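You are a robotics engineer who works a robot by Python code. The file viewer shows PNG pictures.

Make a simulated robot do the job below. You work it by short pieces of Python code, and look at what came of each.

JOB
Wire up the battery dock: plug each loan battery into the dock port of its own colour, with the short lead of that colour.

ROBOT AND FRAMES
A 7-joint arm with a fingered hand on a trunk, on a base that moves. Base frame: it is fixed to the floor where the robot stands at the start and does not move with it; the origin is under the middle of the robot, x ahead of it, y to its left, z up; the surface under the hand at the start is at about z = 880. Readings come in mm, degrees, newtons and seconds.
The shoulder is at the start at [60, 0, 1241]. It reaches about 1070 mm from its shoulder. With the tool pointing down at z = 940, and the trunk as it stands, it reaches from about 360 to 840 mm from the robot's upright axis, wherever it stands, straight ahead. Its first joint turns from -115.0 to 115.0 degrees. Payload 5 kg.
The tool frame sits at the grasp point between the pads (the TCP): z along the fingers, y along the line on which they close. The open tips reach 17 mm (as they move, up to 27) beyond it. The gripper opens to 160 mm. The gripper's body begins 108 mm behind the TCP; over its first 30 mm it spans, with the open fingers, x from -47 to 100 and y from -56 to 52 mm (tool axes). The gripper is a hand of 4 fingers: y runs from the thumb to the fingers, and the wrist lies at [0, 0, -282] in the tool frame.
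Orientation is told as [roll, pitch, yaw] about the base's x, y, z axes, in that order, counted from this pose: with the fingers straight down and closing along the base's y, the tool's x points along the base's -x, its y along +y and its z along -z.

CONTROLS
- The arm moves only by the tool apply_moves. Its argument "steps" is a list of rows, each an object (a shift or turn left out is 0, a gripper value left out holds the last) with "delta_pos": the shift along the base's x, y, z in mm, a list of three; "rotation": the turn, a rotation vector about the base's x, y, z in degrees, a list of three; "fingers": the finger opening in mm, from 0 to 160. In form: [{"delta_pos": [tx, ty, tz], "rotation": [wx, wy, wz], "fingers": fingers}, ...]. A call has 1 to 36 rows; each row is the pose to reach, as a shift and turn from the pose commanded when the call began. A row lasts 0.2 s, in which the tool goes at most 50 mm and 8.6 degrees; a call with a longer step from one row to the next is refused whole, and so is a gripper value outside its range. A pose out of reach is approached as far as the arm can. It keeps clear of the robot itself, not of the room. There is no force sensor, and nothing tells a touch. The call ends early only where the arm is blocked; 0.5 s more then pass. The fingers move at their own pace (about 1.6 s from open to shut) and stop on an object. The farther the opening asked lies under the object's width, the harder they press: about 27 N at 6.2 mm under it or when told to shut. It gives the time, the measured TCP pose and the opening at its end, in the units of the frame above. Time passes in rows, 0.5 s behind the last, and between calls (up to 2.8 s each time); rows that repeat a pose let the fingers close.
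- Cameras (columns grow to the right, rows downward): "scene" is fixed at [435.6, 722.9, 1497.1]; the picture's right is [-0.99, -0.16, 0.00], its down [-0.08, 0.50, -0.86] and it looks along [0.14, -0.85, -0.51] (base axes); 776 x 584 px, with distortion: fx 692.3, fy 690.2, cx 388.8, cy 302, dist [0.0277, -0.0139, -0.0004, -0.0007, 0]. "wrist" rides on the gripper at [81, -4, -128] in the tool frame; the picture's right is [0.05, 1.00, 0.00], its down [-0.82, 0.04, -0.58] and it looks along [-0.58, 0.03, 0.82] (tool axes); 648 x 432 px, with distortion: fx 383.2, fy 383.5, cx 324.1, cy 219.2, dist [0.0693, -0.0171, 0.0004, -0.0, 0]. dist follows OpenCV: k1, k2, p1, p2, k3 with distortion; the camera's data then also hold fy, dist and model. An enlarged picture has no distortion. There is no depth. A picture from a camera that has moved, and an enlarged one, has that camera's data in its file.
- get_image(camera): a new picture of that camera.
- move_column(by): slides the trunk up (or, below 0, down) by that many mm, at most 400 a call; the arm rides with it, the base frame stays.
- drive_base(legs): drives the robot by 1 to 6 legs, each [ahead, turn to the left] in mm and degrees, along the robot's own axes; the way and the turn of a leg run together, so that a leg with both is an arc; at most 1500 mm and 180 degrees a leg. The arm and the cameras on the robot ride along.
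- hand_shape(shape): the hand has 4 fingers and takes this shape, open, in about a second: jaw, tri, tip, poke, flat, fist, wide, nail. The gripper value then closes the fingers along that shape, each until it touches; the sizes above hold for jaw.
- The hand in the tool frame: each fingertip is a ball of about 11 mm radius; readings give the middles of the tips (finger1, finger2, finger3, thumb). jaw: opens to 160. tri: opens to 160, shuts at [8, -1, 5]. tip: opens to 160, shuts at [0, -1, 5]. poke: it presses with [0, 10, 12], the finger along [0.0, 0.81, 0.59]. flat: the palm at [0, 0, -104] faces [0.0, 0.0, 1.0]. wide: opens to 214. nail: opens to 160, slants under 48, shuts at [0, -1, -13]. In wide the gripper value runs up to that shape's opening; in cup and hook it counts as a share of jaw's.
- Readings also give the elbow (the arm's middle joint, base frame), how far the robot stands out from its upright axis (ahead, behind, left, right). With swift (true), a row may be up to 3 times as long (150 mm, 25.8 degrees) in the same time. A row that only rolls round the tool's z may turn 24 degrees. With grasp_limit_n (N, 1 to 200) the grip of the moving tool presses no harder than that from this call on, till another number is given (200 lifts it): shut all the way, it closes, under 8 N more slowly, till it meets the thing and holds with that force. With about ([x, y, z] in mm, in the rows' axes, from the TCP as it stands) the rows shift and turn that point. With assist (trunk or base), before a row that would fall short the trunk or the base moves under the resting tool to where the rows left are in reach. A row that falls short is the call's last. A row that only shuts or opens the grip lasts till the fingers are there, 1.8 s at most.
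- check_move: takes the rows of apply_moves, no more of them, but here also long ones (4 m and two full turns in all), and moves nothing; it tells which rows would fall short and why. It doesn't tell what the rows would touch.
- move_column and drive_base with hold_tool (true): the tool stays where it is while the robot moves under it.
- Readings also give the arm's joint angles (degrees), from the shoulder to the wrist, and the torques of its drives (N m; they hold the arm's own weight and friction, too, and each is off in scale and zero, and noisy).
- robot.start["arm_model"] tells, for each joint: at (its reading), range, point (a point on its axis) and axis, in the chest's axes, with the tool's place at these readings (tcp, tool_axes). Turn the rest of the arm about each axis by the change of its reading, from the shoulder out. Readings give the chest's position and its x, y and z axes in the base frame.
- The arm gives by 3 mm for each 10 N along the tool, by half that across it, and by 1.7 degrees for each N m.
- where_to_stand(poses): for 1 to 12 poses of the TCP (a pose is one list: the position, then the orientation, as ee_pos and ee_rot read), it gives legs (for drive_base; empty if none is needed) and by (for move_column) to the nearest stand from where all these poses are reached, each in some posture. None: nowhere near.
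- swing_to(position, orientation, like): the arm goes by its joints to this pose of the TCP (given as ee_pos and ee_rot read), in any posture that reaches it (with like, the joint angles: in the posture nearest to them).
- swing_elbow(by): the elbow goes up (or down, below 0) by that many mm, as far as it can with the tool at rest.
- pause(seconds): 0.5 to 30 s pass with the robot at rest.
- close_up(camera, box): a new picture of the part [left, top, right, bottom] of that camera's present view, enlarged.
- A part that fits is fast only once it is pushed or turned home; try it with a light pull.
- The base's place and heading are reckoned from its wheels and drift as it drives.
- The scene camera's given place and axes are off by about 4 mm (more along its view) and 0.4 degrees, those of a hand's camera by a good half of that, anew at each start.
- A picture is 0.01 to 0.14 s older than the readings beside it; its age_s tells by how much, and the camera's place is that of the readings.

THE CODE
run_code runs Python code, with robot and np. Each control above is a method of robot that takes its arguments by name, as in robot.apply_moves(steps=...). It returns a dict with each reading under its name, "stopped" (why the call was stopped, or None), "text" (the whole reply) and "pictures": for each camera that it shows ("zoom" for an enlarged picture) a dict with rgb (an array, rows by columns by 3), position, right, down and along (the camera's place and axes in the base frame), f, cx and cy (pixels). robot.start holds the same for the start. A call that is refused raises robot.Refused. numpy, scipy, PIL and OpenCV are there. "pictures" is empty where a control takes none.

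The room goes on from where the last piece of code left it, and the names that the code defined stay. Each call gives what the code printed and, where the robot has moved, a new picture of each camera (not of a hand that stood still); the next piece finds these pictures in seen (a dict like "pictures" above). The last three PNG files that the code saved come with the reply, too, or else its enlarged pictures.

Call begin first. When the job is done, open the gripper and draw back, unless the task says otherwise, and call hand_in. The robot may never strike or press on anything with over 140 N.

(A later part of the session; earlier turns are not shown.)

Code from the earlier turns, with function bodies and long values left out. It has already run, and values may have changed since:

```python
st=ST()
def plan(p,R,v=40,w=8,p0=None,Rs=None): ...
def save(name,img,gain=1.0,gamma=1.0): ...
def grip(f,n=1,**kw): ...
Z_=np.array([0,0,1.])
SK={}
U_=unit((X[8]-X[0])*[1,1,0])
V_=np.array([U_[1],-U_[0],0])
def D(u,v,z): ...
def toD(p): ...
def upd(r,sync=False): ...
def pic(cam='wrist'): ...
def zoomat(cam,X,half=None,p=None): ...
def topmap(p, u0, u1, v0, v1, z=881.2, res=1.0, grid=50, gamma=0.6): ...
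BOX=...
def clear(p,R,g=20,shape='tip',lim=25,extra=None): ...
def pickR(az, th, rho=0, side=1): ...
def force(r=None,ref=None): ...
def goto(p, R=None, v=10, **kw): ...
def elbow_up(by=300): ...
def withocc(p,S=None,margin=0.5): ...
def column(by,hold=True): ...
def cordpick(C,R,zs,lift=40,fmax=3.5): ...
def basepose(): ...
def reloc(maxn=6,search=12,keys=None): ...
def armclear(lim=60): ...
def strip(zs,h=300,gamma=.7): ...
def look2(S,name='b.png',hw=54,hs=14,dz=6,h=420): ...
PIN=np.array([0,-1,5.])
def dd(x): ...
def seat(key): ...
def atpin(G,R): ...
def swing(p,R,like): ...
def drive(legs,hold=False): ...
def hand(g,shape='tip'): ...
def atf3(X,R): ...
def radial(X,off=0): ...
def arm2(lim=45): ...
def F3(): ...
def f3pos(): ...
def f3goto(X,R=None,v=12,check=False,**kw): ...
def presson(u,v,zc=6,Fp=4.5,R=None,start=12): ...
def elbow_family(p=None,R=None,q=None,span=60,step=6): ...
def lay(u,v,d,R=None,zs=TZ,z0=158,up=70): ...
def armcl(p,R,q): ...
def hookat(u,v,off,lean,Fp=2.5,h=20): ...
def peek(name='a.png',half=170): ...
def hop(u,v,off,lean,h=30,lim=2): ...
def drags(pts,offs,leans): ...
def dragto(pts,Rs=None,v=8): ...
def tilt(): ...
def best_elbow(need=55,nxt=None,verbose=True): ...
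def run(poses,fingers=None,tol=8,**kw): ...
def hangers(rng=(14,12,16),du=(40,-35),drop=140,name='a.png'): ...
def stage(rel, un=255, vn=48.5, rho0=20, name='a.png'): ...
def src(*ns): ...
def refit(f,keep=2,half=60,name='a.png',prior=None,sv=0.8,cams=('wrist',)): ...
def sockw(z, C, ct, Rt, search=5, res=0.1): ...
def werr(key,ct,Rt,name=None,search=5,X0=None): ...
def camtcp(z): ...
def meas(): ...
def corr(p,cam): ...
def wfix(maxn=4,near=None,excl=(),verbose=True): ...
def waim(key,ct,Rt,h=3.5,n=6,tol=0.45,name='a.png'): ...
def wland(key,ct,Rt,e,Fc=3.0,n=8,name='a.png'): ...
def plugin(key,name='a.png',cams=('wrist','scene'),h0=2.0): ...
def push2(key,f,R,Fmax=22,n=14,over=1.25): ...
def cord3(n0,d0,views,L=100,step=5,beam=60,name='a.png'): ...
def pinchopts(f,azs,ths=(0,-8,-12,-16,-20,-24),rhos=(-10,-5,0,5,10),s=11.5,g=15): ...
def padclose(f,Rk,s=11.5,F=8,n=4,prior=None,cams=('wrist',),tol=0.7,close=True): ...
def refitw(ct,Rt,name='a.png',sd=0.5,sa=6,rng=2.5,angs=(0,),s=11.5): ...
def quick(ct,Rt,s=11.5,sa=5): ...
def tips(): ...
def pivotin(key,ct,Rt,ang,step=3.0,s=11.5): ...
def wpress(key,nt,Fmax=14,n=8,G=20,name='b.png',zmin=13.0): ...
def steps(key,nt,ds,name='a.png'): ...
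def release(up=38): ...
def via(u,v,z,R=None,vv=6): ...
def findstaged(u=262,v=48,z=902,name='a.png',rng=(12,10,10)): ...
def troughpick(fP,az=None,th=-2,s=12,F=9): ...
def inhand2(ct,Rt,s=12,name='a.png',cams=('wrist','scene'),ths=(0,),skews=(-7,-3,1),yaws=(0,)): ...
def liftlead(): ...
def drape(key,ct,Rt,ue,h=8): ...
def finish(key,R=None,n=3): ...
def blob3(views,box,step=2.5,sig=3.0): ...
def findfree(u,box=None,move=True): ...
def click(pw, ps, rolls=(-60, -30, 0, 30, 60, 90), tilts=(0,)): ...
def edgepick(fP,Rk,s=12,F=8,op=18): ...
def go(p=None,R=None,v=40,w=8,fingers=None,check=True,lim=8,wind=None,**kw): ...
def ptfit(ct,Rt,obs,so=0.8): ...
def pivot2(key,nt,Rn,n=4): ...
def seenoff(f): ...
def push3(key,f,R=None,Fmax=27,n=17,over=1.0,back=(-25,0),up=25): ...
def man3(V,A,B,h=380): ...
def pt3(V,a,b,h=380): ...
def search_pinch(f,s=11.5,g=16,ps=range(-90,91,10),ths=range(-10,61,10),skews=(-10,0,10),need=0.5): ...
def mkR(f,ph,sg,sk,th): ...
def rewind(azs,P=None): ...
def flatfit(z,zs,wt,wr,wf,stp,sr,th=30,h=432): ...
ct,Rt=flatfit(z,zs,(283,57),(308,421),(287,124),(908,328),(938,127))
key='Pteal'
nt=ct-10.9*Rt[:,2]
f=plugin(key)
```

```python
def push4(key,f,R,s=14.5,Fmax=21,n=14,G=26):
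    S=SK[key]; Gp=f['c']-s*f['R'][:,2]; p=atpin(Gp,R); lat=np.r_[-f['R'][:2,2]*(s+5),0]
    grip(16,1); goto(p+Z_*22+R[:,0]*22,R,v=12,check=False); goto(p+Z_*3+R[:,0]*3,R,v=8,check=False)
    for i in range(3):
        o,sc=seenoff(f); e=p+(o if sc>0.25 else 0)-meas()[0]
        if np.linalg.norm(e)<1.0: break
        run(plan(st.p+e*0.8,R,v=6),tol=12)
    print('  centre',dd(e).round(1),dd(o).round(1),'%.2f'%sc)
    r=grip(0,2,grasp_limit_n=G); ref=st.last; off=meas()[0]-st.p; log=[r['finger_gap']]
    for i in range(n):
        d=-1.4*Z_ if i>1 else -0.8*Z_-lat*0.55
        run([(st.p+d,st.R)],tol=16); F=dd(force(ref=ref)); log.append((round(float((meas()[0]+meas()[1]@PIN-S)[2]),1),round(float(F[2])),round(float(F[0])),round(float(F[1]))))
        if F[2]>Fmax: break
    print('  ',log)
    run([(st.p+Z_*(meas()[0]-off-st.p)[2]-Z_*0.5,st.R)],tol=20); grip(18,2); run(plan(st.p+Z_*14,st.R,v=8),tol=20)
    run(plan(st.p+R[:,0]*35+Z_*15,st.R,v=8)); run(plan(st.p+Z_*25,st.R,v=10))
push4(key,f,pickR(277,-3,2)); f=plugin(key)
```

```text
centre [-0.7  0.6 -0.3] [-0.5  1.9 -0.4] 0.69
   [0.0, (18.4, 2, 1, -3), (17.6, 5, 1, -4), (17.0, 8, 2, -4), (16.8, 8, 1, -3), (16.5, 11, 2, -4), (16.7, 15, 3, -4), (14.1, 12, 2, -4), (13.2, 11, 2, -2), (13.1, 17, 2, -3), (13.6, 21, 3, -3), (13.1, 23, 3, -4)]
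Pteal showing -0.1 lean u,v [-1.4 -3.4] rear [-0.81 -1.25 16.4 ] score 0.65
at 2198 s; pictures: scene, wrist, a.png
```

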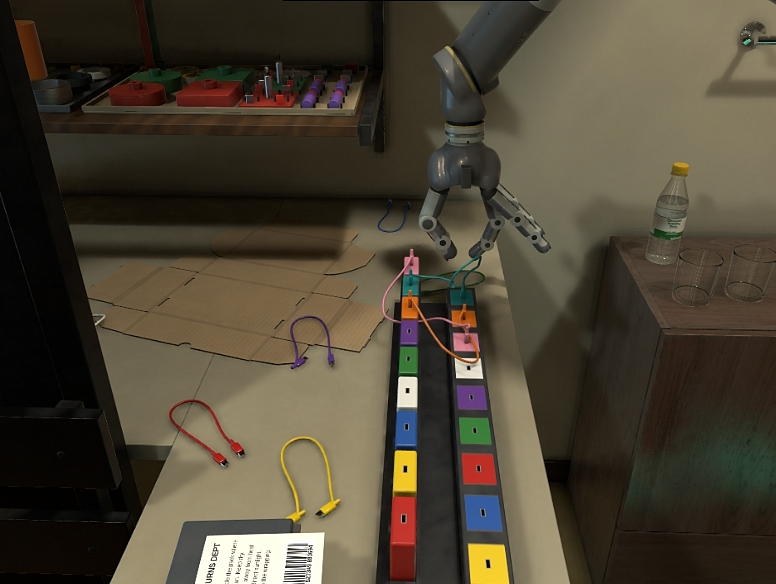

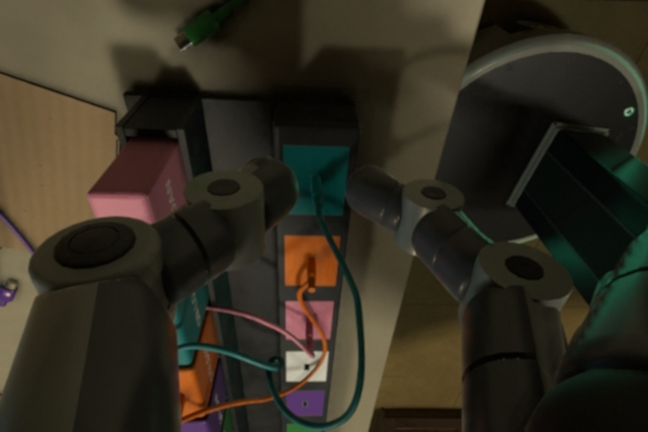

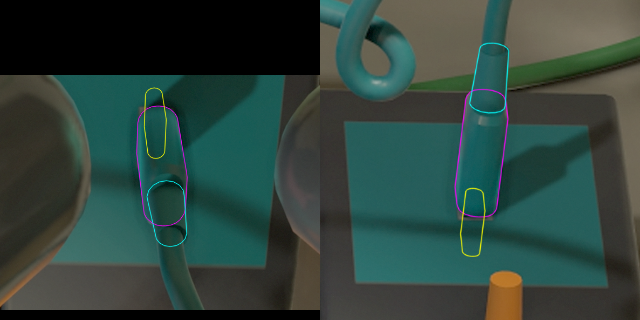

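```python
seat('Pteal')
go(D(-300,0,1110),v=20); go(D(-210,50,1110),pickR(200,0,0),v=20,fingers=100)
for c,k in (('teal','Bteal'),('pink','Bpink'),('orange','Borange')):
    st.col=c; g=plugin(k,name='a.png' if c=='teal' else None)
    if c=='teal': fT=g
print(st.last['joint angles'])
```

```text
Bteal showing -0.3 lean u,v [1.2 0.1] rear [ 0.25 -0.13 16.16] score 0.58
Bpink showing -0.1 lean u,v [-0.9 -0.1] rear [-0.79 -0.35 16.36] score 0.52
Borange showing -0.2 lean u,v [0.5 0.2] rear [-0.29  0.14 16.32] score 0.60
[-17.0, 56.9, -62.9, 91.2, 31.9, 78.5, 170.2]
at 2202 s; pictures: scene, wrist, a.png
```

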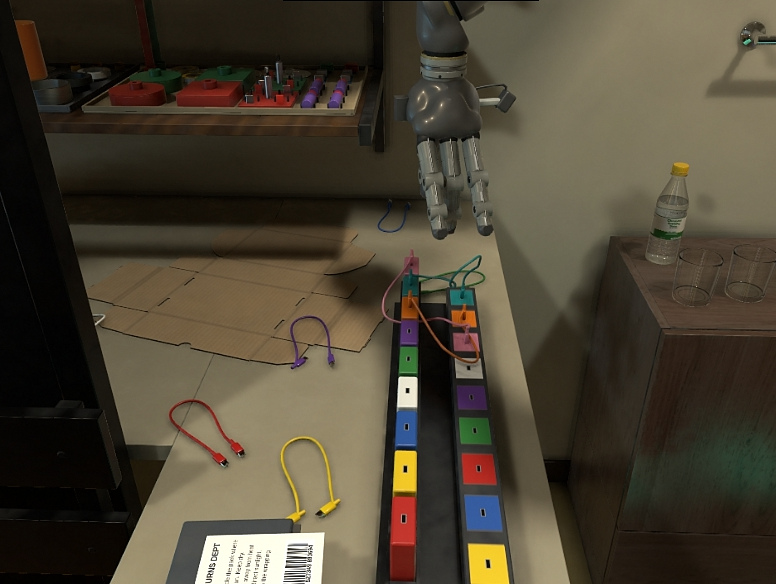

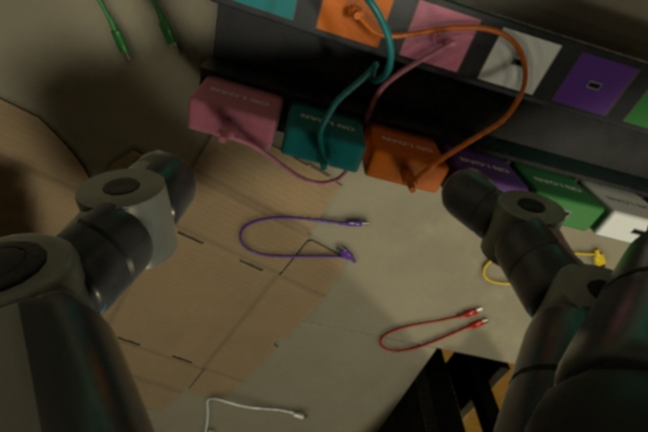

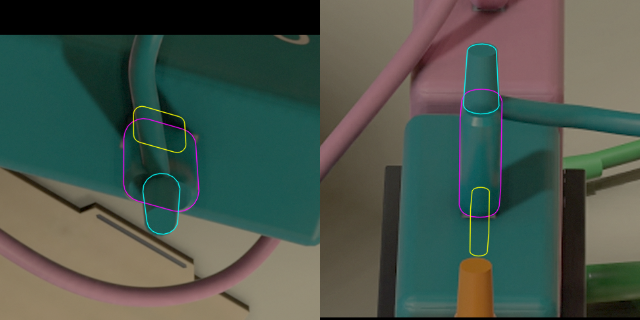

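```python
st.col='orange'
rewind([200,277,7,97,187],P=D(-100,-40,1150)); elbow_up(150)
go(D(-90,-10,1075),pickR(187,0,0),v=20,fingers=110)
Vc=[withocc(zoomat('wrist',D(-100,25,950),170)),withocc(zoomat('scene',D(-100,25,955),60))]
save('a.png',strip(Vc,430),gamma=.55)
```

```text
[10.8, 19.4, -6.6, 115.8, -10.9, 52.2, -129.2] [  33.91 -316.92 1680.6 ]
elbow [133.1, -19.4, 1680.6] [10.8, 19.4, -6.6, 115.8, -10.8, 52.2, -129.0] [-2.82  1.78 -1.94]
at 2217 s; pictures: scene, wrist, a.png
```

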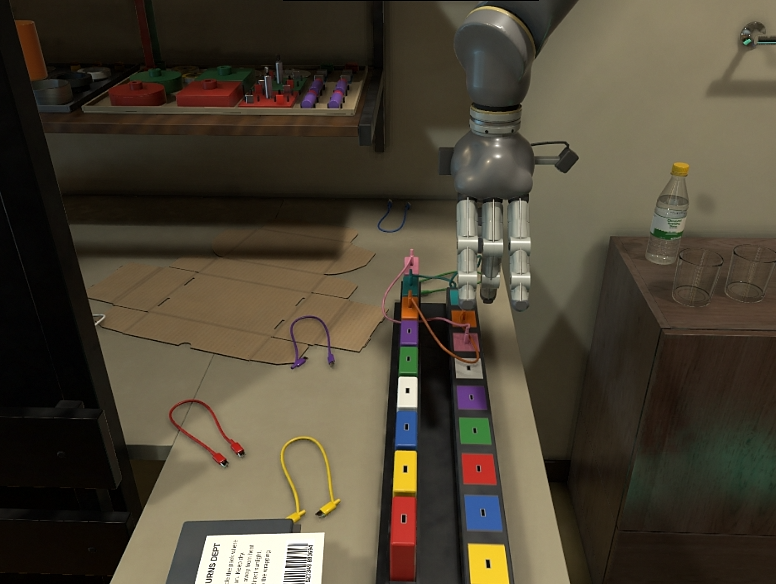

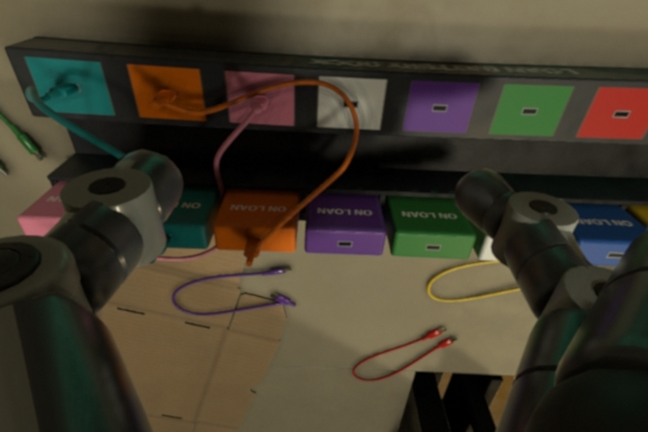

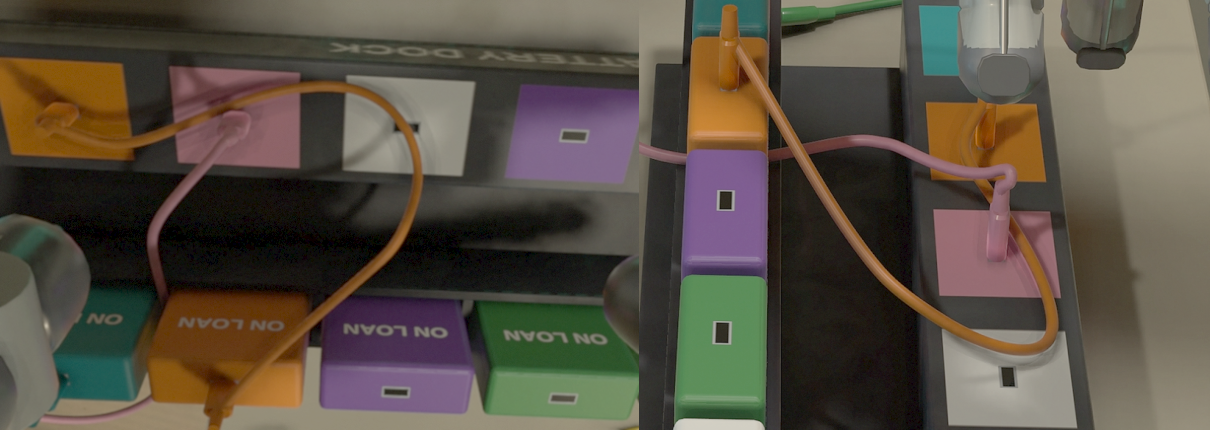

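```python
C=man3(Vc,[(260,96),(340,88),(390,108),(415,160),(415,205),(398,245),(340,298)],[(985,180),(1020,225),(1045,280),(1053,325),(1040,345),(1010,349),(960,335),(900,290),(850,230),(790,130)],h=430)
for az,th,rho in ((197,-10,14),(200,-12,16),(195,-10,20),(190,-10,26)):
    R=pickR(az,th,rho); print(az,th,rho,clear(atpin(D(-72,47,906),R),R,4,'tip',9),clear(atpin(D(-72,47,906),R),R,40,'tip',9))
```

```text
[[-123.2  -10.7  927. ]
 [ -93.6  -14.4  924.6]
 [ -75.2  -12.2  938.4]
 [ -67.2   -3.9  966.5]
 [ -63.2   22.4  944.1]
 [ -69.1   35.3  952.8]
 [ -90.4   52.3  965.4]]
197 -10 14 [(3.7, 'finger', 'dock'), (3.8, 'thumb', 'tray'), (4.3, 'thumb', 'rack'), (5.1, 'outer', 'bats'), (7.3, 'thumb', 'bats')] [(-0.5, 'thumb', 'tray'), (1.3, 'thumb', 'rack'), (2.3, 'finger', 'dock'), (5.0, 'thumb', 'bats'), (5.1, 'outer', 'bats'), (6.3, 'thumb', 'table')]
200 -12 16 [(2.6, 'finger', 'dock'), (2.9, 'thumb', 'rack'), (3.4, 'thumb', 'tray'), (5.5, 'thumb', 'bats')] [(-1.6, 'thumb', 'tray'), (-1.0, 'thumb', 'rack'), (0.9, 'finger', 'dock'), (2.6, 'thumb', 'bats'), (5.2, 'thumb', 'table')]
195 -10 20 [(1.4, 'outer', 'bats'), (2.5, 'thumb', 'tray'), (5.1, 'thumb', 'rack'), (5.6, 'finger', 'dock'), (7.9, 'body', 'plBorange'), (7.9, 'thumb', 'dock'), (9.0, 'thumb', 'bats')] [(-3.7, 'thumb', 'tray'), (1.4, 'outer', 'bats'), (3.0, 'thumb', 'rack'), (3.1, 'thumb', 'table'), (4.9, 'finger', 'dock'), (7.2, 'thumb', 'bats'), (7.9, 'body', 'plBorange')]
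190 -10 26 [(-7.4, 'outer', 'bats'), (1.2, 'thumb', 'tray'), (3.1, 'thumb', 'dock'), (6.6, 'thumb', 'rack'), (7.7, 'finger', 'dock'), (8.0, 'thumb', 'table')] [(-7.4, 'outer', 'bats'), (-6.7, 'thumb', 'tray'), (0.1, 'thumb', 'table'), (1.8, 'thumb', 'dock'), (5.7, 'thumb', 'rack'), (8.8, 'finger', 'dock')]
at 2217 s; pictures: none, as the robot has not moved
```

```python
go(D(-60,-40,1100),v=20); upd(robot.hand_shape(shape='nail')); grip(18,1)
R=pickR(244,0,0); Cc=D(-96,-14.5,921.2); p=Cc-R@[0,-1.3,-1.5]; p2=D(-143,-73,912)
print(clear(p,R,16,'nail',15),clear(p2,R,3,'nail',15))
go(p+Z_*130,R,v=20); print(st.last['joint angles']); goto(p+Z_*28,R,v=12,lim=3)
save('a.png',strip([zoomat('wrist',Cc,130),zoomat('scene',Cc+Z_*25,50)],380),gamma=.55)
```

```text
[(0.5, 'thumb', 'dock'), (1.5, 'finger', 'dock'), (3.5, 'thumb', 'plPpink')] [(5.6, 'thumb', 'dock')]
[26.1, 32.8, 12.9, 114.2, -22.6, 39.6, -168.4]
at 2227 s; pictures: scene, wrist, a.png
```

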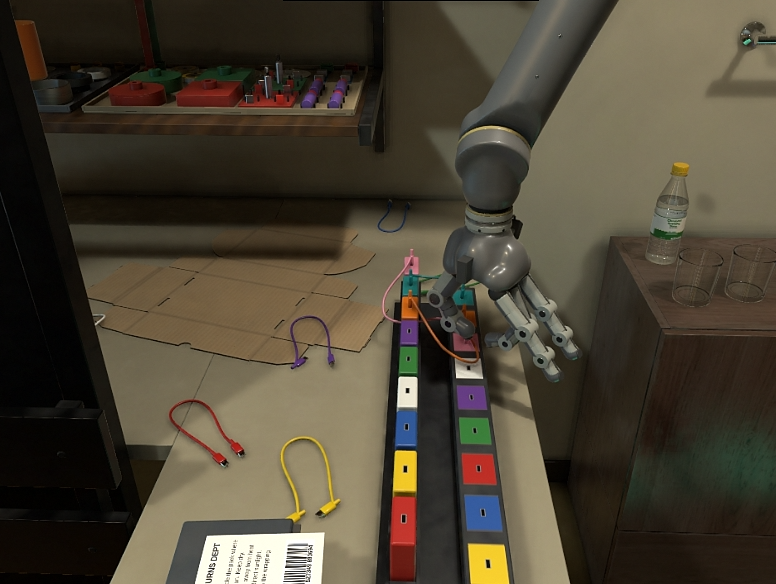

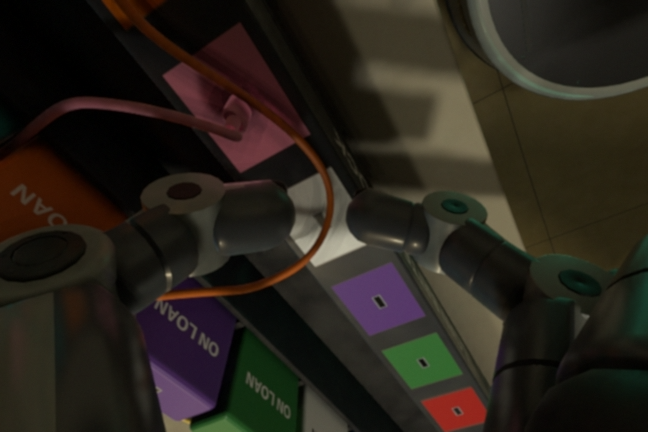

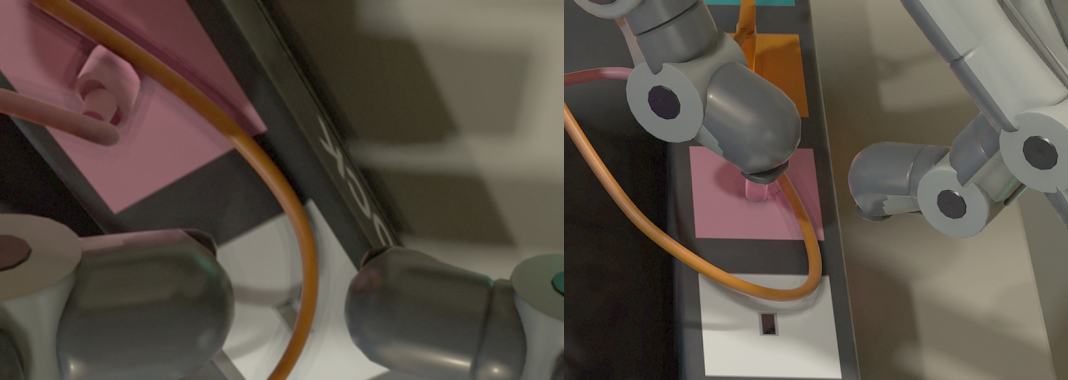

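```python
Cc=D(-90,-14,921.2); h=cordpick(Cc,R,921.5,lift=14,fmax=3); off=st.p-meas()[0]
ims=[]
for q in [(-110,-45,935),(-132,-66,922),(-143,-76,912)]:
    run(plan(D(*q)+off,R,v=6),tol=12); ims.append(zoomat('scene',D(-125,0,945),62))
save('a.png',strip(ims[1:],400),gamma=.55)
```

```text
touch True [-0.06 -0.88 -2.55]
3.0 [[29.5, 124.4, -14.4], [0.5, 10.1, -12.2], [-31.1, 124.4, -14.6], [-0.2, -15.2, -14.0]]
cord above tips 1.0
at 2237 s; pictures: scene, wrist, h.png, a.png
```

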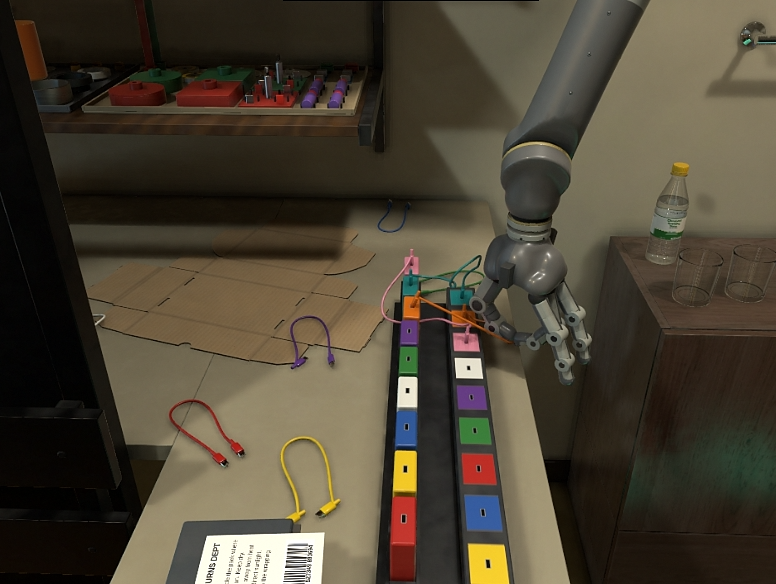

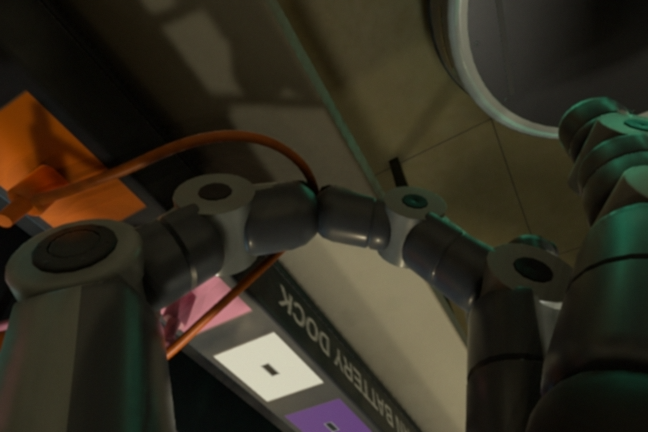

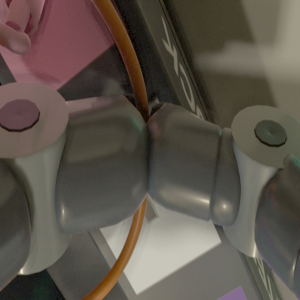

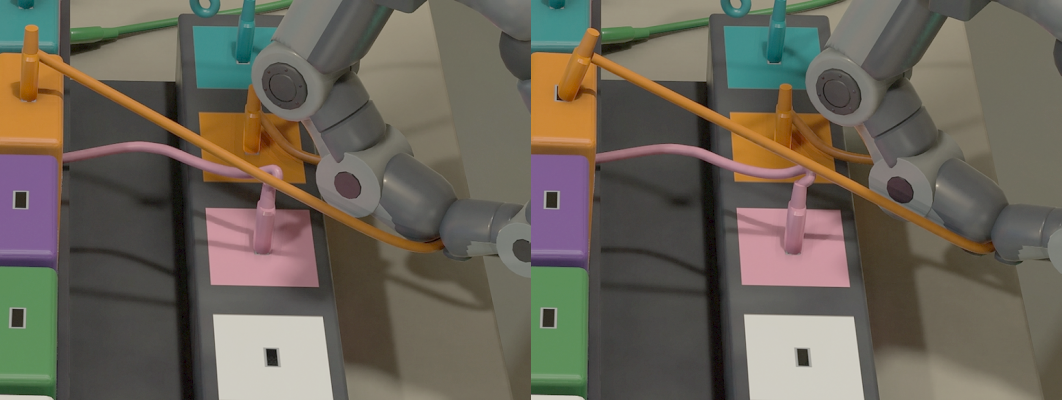

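```python
for q in [(-140,-71,915),(-138,-66,918),(-136,-60,920)]:
    run(plan(D(*q)+off,R,v=3),tol=12)
save('a.png',strip([zoomat('scene',D(-125,0,945),62),zoomat('scene',D(-132,80,990),18)],400),gamma=.55)
```

```text
at 2240 s; pictures: scene, wrist, a.png
```

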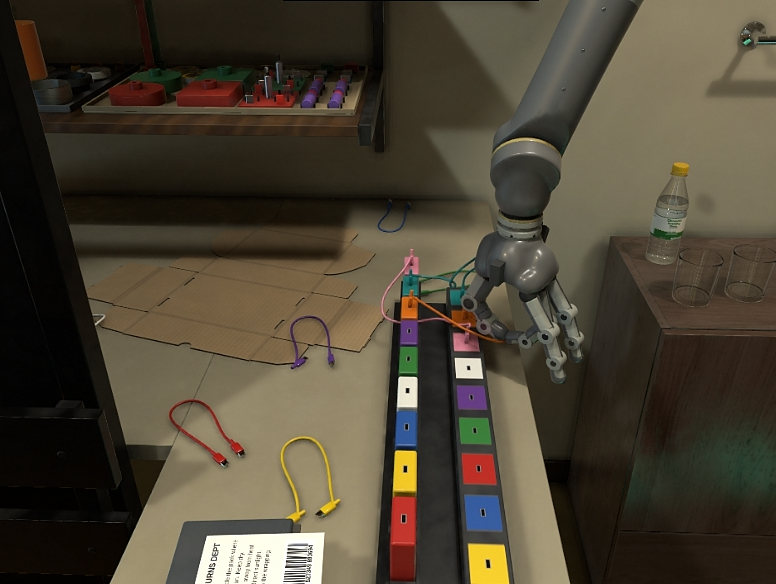

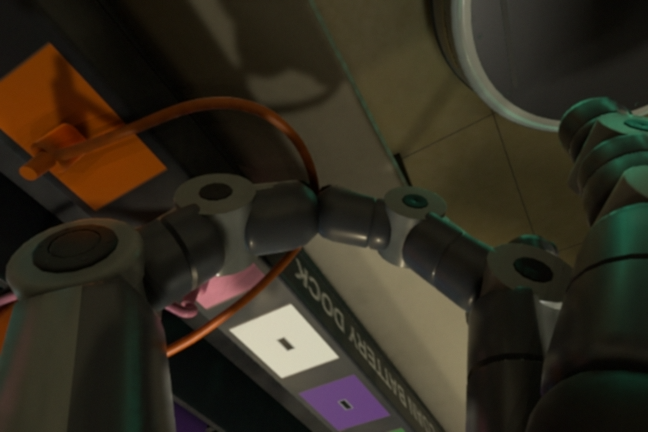

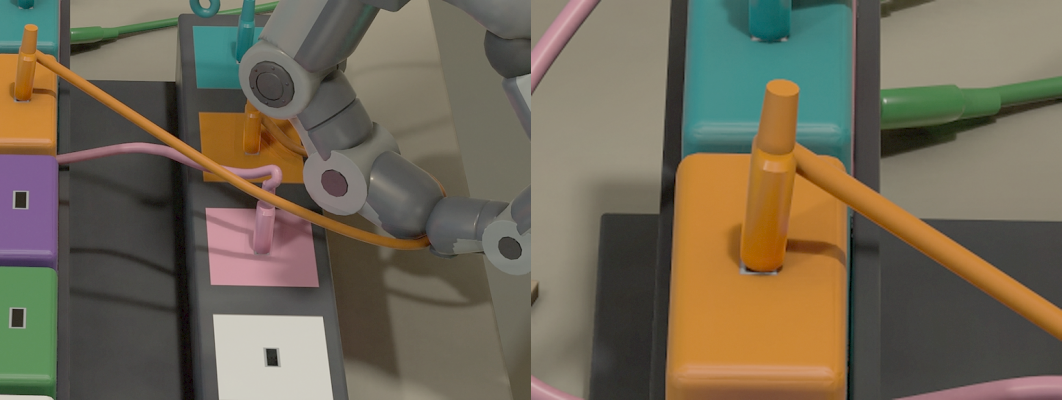

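```python
grip(30,2); run(plan(st.p+Z_*25,st.R,v=6)); s1=zoomat('scene',D(-125,0,945),62); run(plan(st.p+Z_*40+U_*10,st.R,v=8)); s2=zoomat('scene',D(-125,0,945),62)
save('a.png',strip([s1,s2],400),gamma=.55)
```

```text
at 2244 s; pictures: scene, wrist, a.png
```

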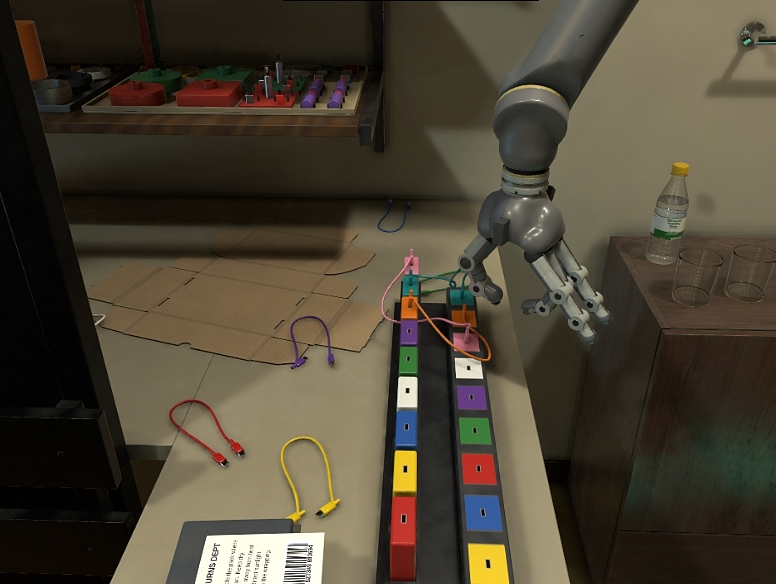

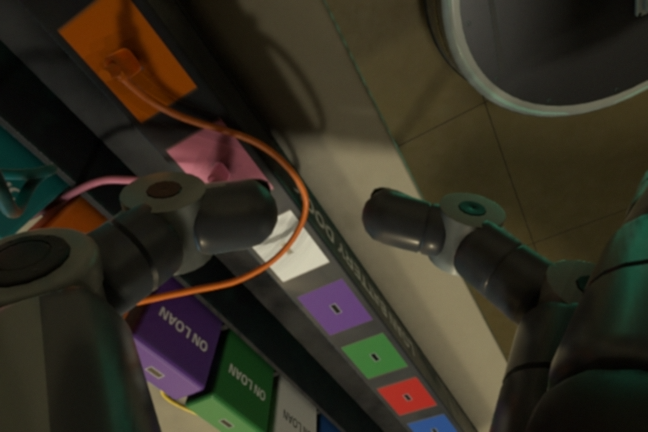

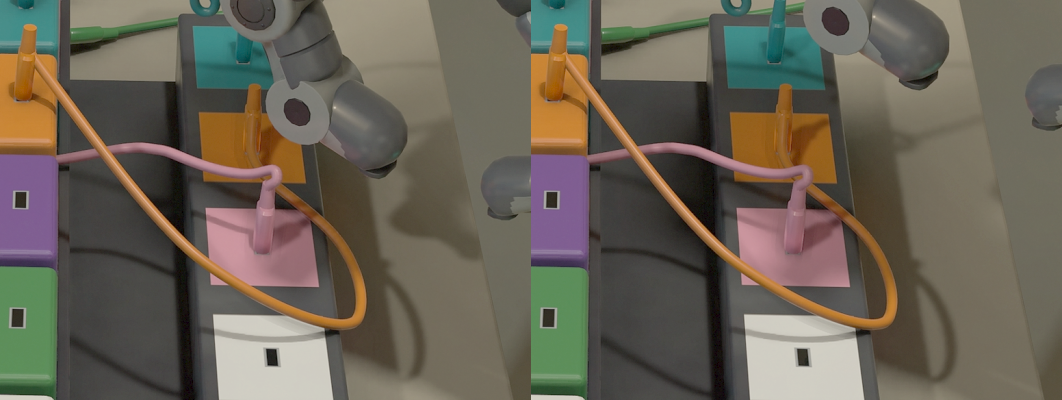

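```python
go(D(-100,-30,1110),v=20); go(D(-110,20,1120),pickR(187,0,0),v=20); upd(robot.hand_shape(shape='tip')); grip(50,1)
go(D(-130,70,1075),v=20); f=plugin('Borange',name='b.png'); push3('Borange',f,back=(0,0)); grip(50,1); f=plugin('Borange')
```

```text
Borange showing 0.6 lean u,v [ 0.2 -3.7] rear [-0.13 -1.07 17.07] score 0.61
  centre [-0.  -0.5  0.2] [-1.7  0.5  0.1] 0.60
   [(36.3, 0, 0, 0), (35.4, 0, 0, 0), (34.0, 1, 0, 0), (34.0, 3, 1, 0), (33.7, 4, 1, -1), (33.5, 7, 2, -1), (33.3, 7, 2, 1), (32.5, 10, 2, -1), (32.3, 13, 2, -2), (32.0, 15, 3, -3), (32.2, 19, 3, -2), (31.9, 19, 3, -1), (31.9, 24, 2, -2), (31.7, 26, 3, -2), (31.4, 26, 1, -1), (31.3, 30, 3, -2)]
Borange showing 0.1 lean u,v [0.2 0.5] rear [-0.29  0.51 16.6 ] score 0.54
at 2272 s; pictures: scene, wrist, b.png, a.png
```

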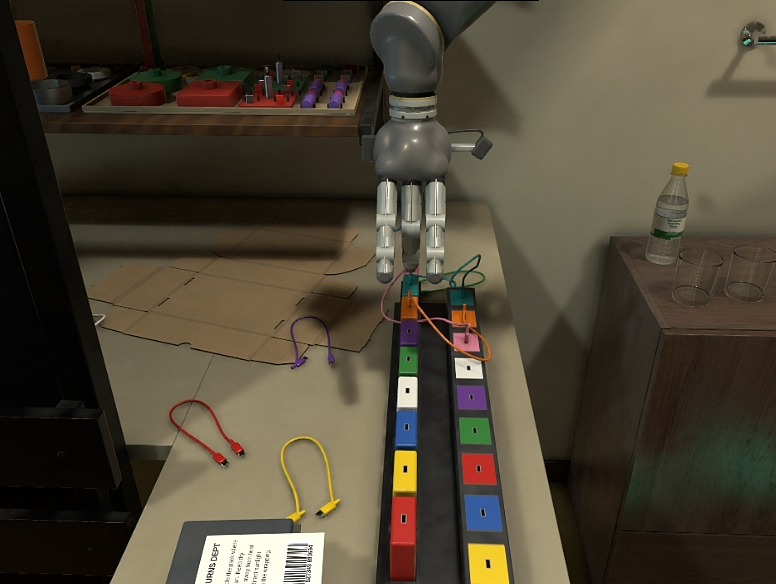

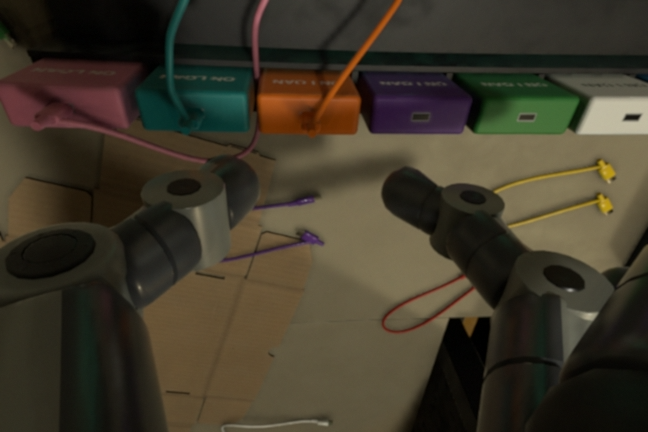

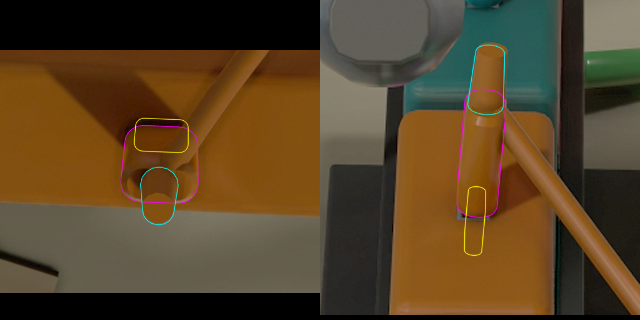

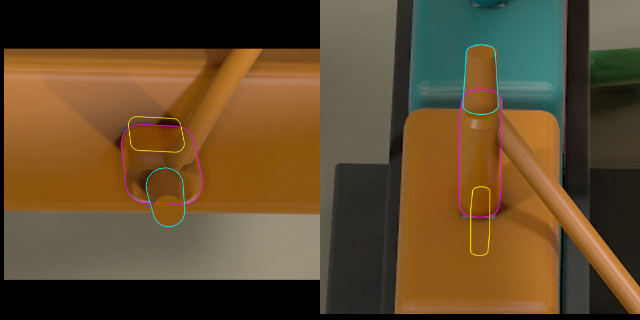

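```python
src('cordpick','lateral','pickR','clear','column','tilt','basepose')
print(basepose(), toD(meas()[0]), st.last['chest'] if 'chest' in st.last else [k for k in st.last])
print({k:v for k,v in BOX.items()})
ps=pic('scene'); pw=pic('wrist')
save('a.png',ps['rgb'],gamma=.7); save('b.png',pw['rgb'],gamma=.7)
```

```text
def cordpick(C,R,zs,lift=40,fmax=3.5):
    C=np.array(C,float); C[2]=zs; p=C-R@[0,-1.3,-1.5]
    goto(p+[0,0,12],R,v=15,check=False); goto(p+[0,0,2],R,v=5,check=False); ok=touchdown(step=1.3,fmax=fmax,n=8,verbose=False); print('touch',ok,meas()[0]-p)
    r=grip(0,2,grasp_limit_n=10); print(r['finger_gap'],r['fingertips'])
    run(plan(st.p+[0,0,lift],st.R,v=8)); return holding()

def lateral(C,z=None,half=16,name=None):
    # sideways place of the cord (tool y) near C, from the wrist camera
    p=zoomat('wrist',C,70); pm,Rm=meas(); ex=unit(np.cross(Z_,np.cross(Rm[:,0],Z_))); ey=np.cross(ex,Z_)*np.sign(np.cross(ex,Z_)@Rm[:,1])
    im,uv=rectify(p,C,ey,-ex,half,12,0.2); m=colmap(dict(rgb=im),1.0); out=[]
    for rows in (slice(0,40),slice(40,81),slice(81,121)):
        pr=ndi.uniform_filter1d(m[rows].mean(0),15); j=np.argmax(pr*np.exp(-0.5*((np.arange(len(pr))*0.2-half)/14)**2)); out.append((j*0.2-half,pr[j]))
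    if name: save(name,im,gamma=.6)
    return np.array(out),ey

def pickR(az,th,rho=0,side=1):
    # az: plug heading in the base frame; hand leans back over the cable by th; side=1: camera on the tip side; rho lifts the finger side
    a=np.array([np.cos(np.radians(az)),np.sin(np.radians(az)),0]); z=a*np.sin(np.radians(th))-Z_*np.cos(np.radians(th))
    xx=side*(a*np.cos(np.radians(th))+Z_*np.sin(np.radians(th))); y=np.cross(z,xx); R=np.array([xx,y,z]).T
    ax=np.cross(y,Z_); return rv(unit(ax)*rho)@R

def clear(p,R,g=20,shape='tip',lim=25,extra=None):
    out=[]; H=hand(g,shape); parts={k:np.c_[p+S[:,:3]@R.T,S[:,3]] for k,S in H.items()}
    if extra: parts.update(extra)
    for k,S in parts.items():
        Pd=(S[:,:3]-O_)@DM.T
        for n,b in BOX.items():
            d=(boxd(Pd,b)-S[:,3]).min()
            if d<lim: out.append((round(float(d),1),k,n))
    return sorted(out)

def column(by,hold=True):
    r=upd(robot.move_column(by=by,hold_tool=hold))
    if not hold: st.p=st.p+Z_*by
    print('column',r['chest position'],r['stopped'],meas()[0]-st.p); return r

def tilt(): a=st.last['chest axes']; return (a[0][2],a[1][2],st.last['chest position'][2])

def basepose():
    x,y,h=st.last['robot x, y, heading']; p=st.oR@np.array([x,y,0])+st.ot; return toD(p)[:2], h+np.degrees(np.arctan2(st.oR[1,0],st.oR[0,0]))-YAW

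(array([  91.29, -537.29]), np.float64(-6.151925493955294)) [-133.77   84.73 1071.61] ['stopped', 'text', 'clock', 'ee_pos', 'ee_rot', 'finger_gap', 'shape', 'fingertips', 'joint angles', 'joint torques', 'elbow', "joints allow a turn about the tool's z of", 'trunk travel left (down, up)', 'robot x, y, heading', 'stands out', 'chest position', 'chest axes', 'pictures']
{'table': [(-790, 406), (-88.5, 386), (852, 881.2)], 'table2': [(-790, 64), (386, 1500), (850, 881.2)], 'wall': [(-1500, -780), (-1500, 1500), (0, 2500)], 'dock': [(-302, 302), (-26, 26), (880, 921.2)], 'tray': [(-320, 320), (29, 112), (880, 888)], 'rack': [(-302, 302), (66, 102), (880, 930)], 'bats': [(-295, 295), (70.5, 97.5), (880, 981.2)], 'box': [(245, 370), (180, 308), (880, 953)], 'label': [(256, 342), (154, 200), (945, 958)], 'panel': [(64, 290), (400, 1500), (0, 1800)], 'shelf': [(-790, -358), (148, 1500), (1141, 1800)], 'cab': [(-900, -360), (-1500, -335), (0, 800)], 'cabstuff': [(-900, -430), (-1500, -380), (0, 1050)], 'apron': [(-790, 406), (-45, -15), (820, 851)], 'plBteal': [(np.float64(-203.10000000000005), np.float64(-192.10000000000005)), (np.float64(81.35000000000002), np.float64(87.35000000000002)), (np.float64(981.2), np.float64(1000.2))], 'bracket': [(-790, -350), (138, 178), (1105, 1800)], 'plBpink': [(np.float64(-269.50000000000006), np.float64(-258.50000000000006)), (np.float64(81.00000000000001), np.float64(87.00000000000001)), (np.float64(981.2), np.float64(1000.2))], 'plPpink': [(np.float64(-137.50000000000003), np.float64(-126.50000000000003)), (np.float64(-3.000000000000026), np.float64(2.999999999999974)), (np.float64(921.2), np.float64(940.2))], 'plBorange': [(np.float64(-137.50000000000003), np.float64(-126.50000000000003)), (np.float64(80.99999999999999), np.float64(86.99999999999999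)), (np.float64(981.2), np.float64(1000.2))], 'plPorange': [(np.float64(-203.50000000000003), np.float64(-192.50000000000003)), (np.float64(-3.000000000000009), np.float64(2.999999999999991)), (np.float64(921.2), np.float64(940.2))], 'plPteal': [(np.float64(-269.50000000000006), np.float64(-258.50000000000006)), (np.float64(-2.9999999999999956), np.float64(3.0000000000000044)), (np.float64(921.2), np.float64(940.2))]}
at 2272 s; pictures: a.png, b.png
```

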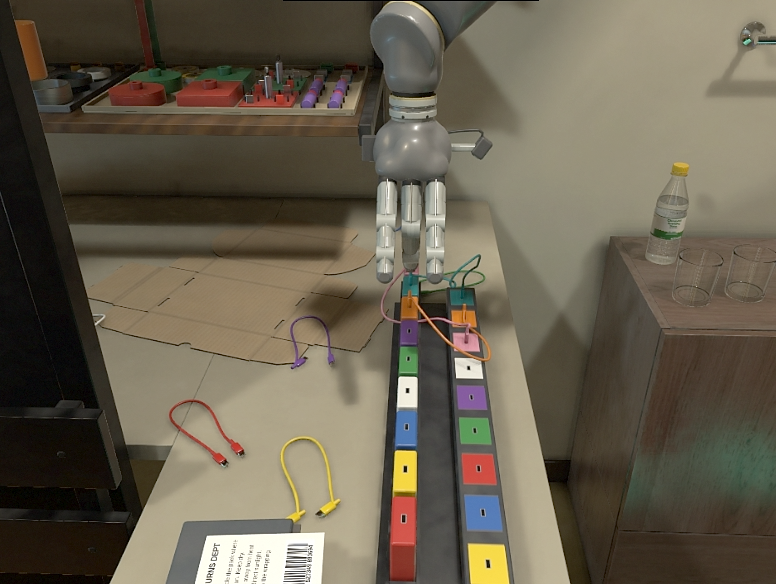

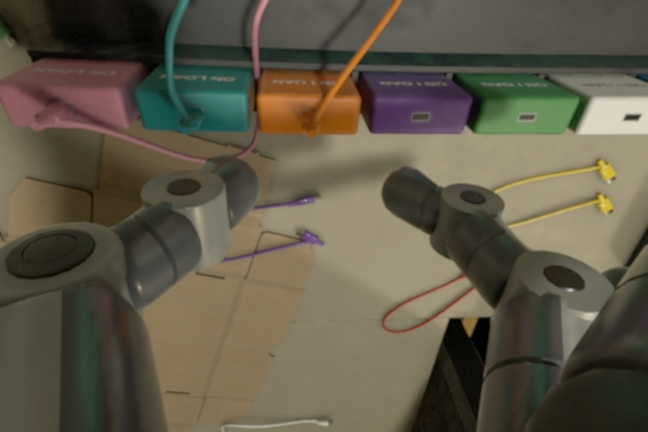

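```python
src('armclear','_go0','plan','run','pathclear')
st.col='white'
go(D(-132,70,1180),pickR(187,0,0),v=20)
print(toD(np.array(st.last['elbow'])),st.last['joint angles'],st.last['stands out'],st.last['chest position'])
```

```text
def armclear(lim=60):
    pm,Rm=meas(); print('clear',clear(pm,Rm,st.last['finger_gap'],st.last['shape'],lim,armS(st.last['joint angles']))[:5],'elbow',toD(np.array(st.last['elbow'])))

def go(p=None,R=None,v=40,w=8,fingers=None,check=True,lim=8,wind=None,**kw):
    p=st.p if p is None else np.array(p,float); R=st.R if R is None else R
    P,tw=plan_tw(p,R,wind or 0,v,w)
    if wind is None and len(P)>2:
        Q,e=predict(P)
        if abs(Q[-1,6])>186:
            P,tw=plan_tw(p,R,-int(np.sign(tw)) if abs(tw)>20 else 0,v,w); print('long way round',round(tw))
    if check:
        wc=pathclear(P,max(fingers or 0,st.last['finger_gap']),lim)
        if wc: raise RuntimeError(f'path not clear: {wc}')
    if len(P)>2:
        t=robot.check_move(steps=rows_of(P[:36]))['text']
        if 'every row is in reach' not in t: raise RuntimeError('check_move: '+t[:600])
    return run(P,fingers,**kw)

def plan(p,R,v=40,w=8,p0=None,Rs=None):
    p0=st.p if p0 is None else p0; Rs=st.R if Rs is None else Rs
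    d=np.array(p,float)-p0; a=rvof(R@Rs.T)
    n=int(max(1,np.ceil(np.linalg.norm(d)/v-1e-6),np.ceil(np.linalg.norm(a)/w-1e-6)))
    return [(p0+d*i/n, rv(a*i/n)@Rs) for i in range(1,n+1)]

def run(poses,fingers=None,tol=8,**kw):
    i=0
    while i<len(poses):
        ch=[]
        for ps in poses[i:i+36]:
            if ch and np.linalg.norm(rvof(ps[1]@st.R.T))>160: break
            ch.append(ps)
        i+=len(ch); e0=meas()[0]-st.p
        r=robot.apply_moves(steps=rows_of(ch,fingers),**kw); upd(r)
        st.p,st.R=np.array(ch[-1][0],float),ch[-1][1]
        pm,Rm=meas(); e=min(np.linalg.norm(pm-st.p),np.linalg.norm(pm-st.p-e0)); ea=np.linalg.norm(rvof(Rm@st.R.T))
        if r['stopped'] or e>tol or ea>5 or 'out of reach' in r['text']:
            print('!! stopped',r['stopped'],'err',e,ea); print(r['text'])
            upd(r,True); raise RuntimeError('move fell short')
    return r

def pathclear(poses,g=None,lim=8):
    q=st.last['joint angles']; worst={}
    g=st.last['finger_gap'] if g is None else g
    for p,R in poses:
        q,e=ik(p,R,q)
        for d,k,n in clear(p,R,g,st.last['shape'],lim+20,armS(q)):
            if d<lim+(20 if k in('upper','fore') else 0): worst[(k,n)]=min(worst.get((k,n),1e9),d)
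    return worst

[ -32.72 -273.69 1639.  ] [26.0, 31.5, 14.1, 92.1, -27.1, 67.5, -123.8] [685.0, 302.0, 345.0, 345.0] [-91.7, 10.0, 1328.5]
at 2274 s; pictures: scene, wrist
```

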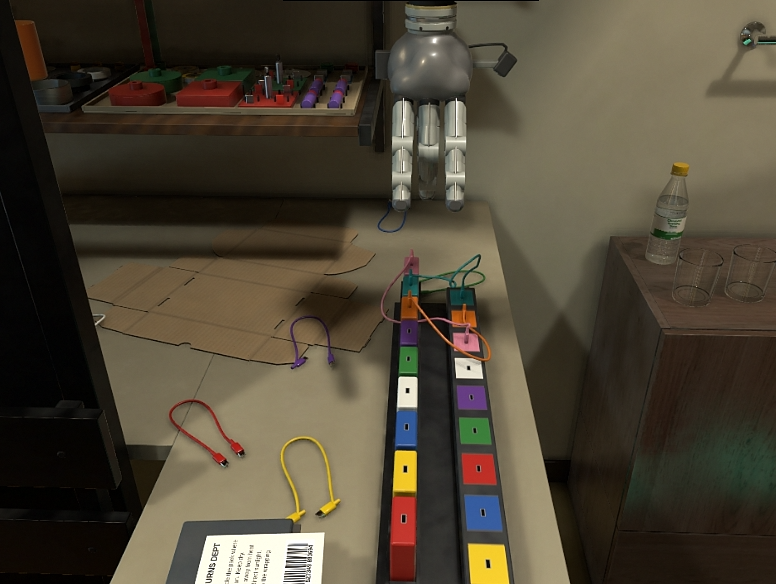

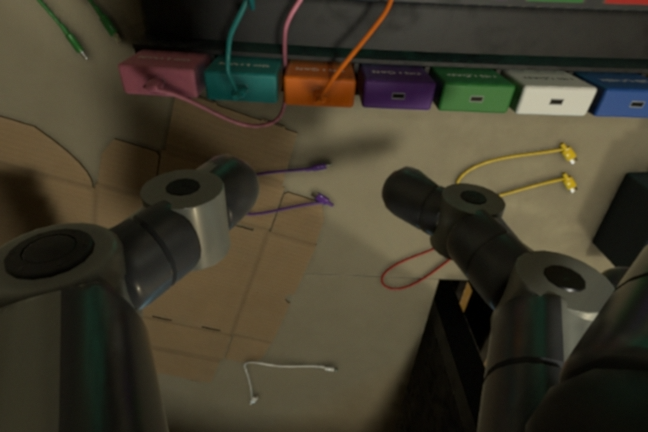

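```python
reloc()
go(D(-110,20,1190),pickR(187,0,0),v=20)
drive([[360,0]]); print(basepose(),toD(meas()[0]),tilt()); armclear()
pw=pic('wrist'); save('a.png',topmap(pw,-400,50,480,850,z=884,res=0.7))
```

```text
reloc ['Bpurple', 'Bgreen', 'Bwhite'] [-0.43  1.3  -0.11 -0.03 -0.    0.04] res 4.0 ok True
drive None base (u,v),heading (array([  55.36, -184.16]), np.float64(-5.4117524616336405)) tool [-138.32  377.01 1187.24] err [-2.06 -0.9  -1.27]
(array([  55.36, -184.16]), np.float64(-5.4117524616336405)) [-138.32  377.01 1187.24] (-0.0016, -0.0001, 1328.7)
clear [] elbow [ -46.92   44.79 1665.9 ]
at 2277 s; pictures: scene, wrist, a.png
```

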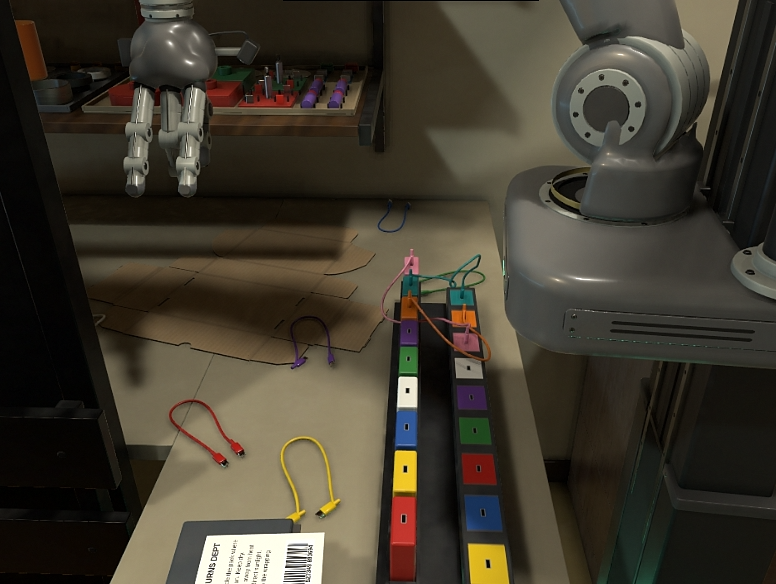

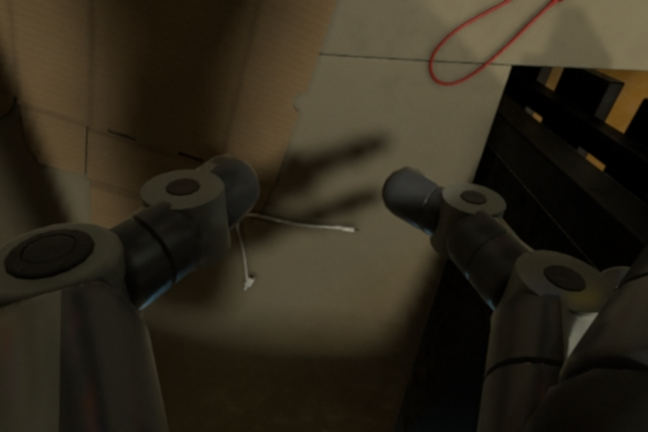

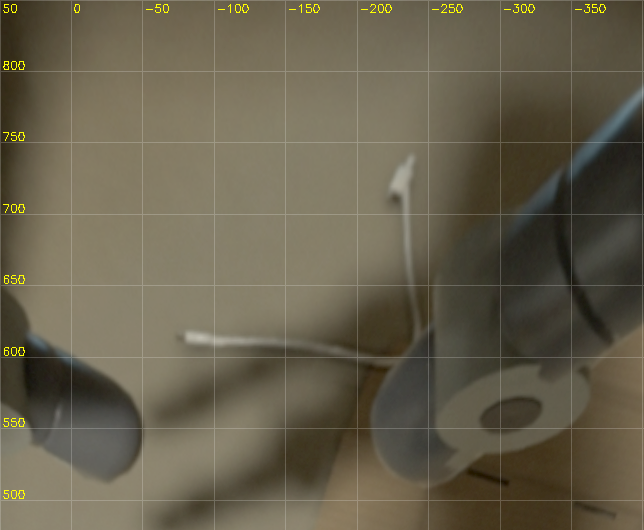

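```python
drive([[40,0]]); column(-90)
upd(robot.hand_shape(shape='nail')); grip(30,2)
go(D(-190,520,1120),pickR(142,-6,0),v=25,w=7)
go(D(-215,570,990),pickR(142,-6,0),v=25,w=7); armclear(); print(tilt(),st.last['joint angles'])
pw=pic('wrist'); save('a.png',topmap(pw,-330,-50,520,780,z=884,res=0.4,grid=20))
```

```text
drive stopped in leg 1: the robot was blocked (the scanner: something stands in the base's way); the commanded pose is now the measured one base (u,v),heading (array([  50.85, -158.52]), np.float64(-5.511752461633641)) tool [-141.56  397.04 1188.46] err [-2.06 -0.9  -1.27]
Traceback (most recent call last):
  File "code363", line 1, in <module>
    drive([[40,0]]); column(-90)
    ~~~~~^^^^^^^^^^
  File "code182", line 4, in drive
    if r['stopped']: st.p,st.R=meas(); raise RuntimeError('drive blocked')
                                       ^^^^^^^^^^^^^^^^^^^^^^^^^^^^^^^^^^^
RuntimeError: drive blocked
at 2280 s; pictures: scene, wrist
```

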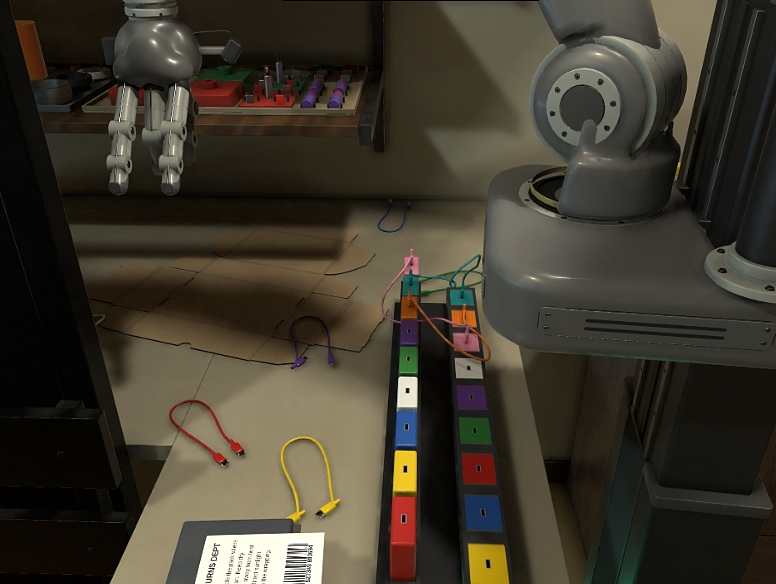

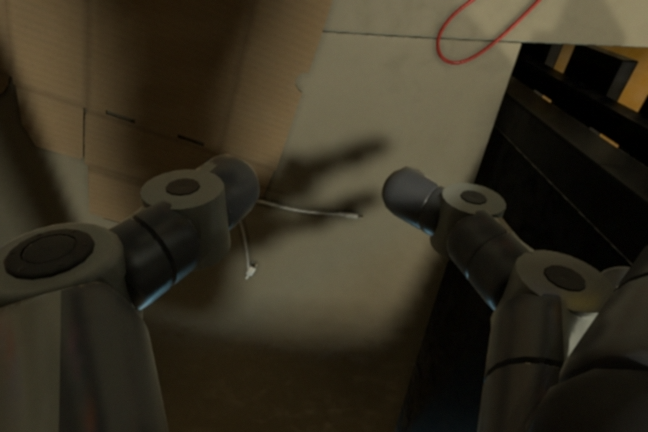

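```python
column(-80)
upd(robot.hand_shape(shape='nail')); grip(30,2)
go(D(-190,520,1120),pickR(142,-6,0),v=25,w=7)
go(D(-215,570,990),pickR(142,-6,0),v=25,w=7); armclear(); print(tilt(),st.last['joint angles'])
pw=pic('wrist'); save('a.png',topmap(pw,-330,-50,520,780,z=884,res=0.4,grid=20))
```

```text
column [287.0, 19.0, 1249.0] None [ 1.21 -0.02  0.27]
clear [] elbow [ -85.22  216.38 1438.2 ]
(0.0003, 0.0, 1249.1) [17.8, 55.0, 5.0, 66.3, -25.2, 63.0, -78.1]
at 2289 s; pictures: scene, wrist, a.png
```

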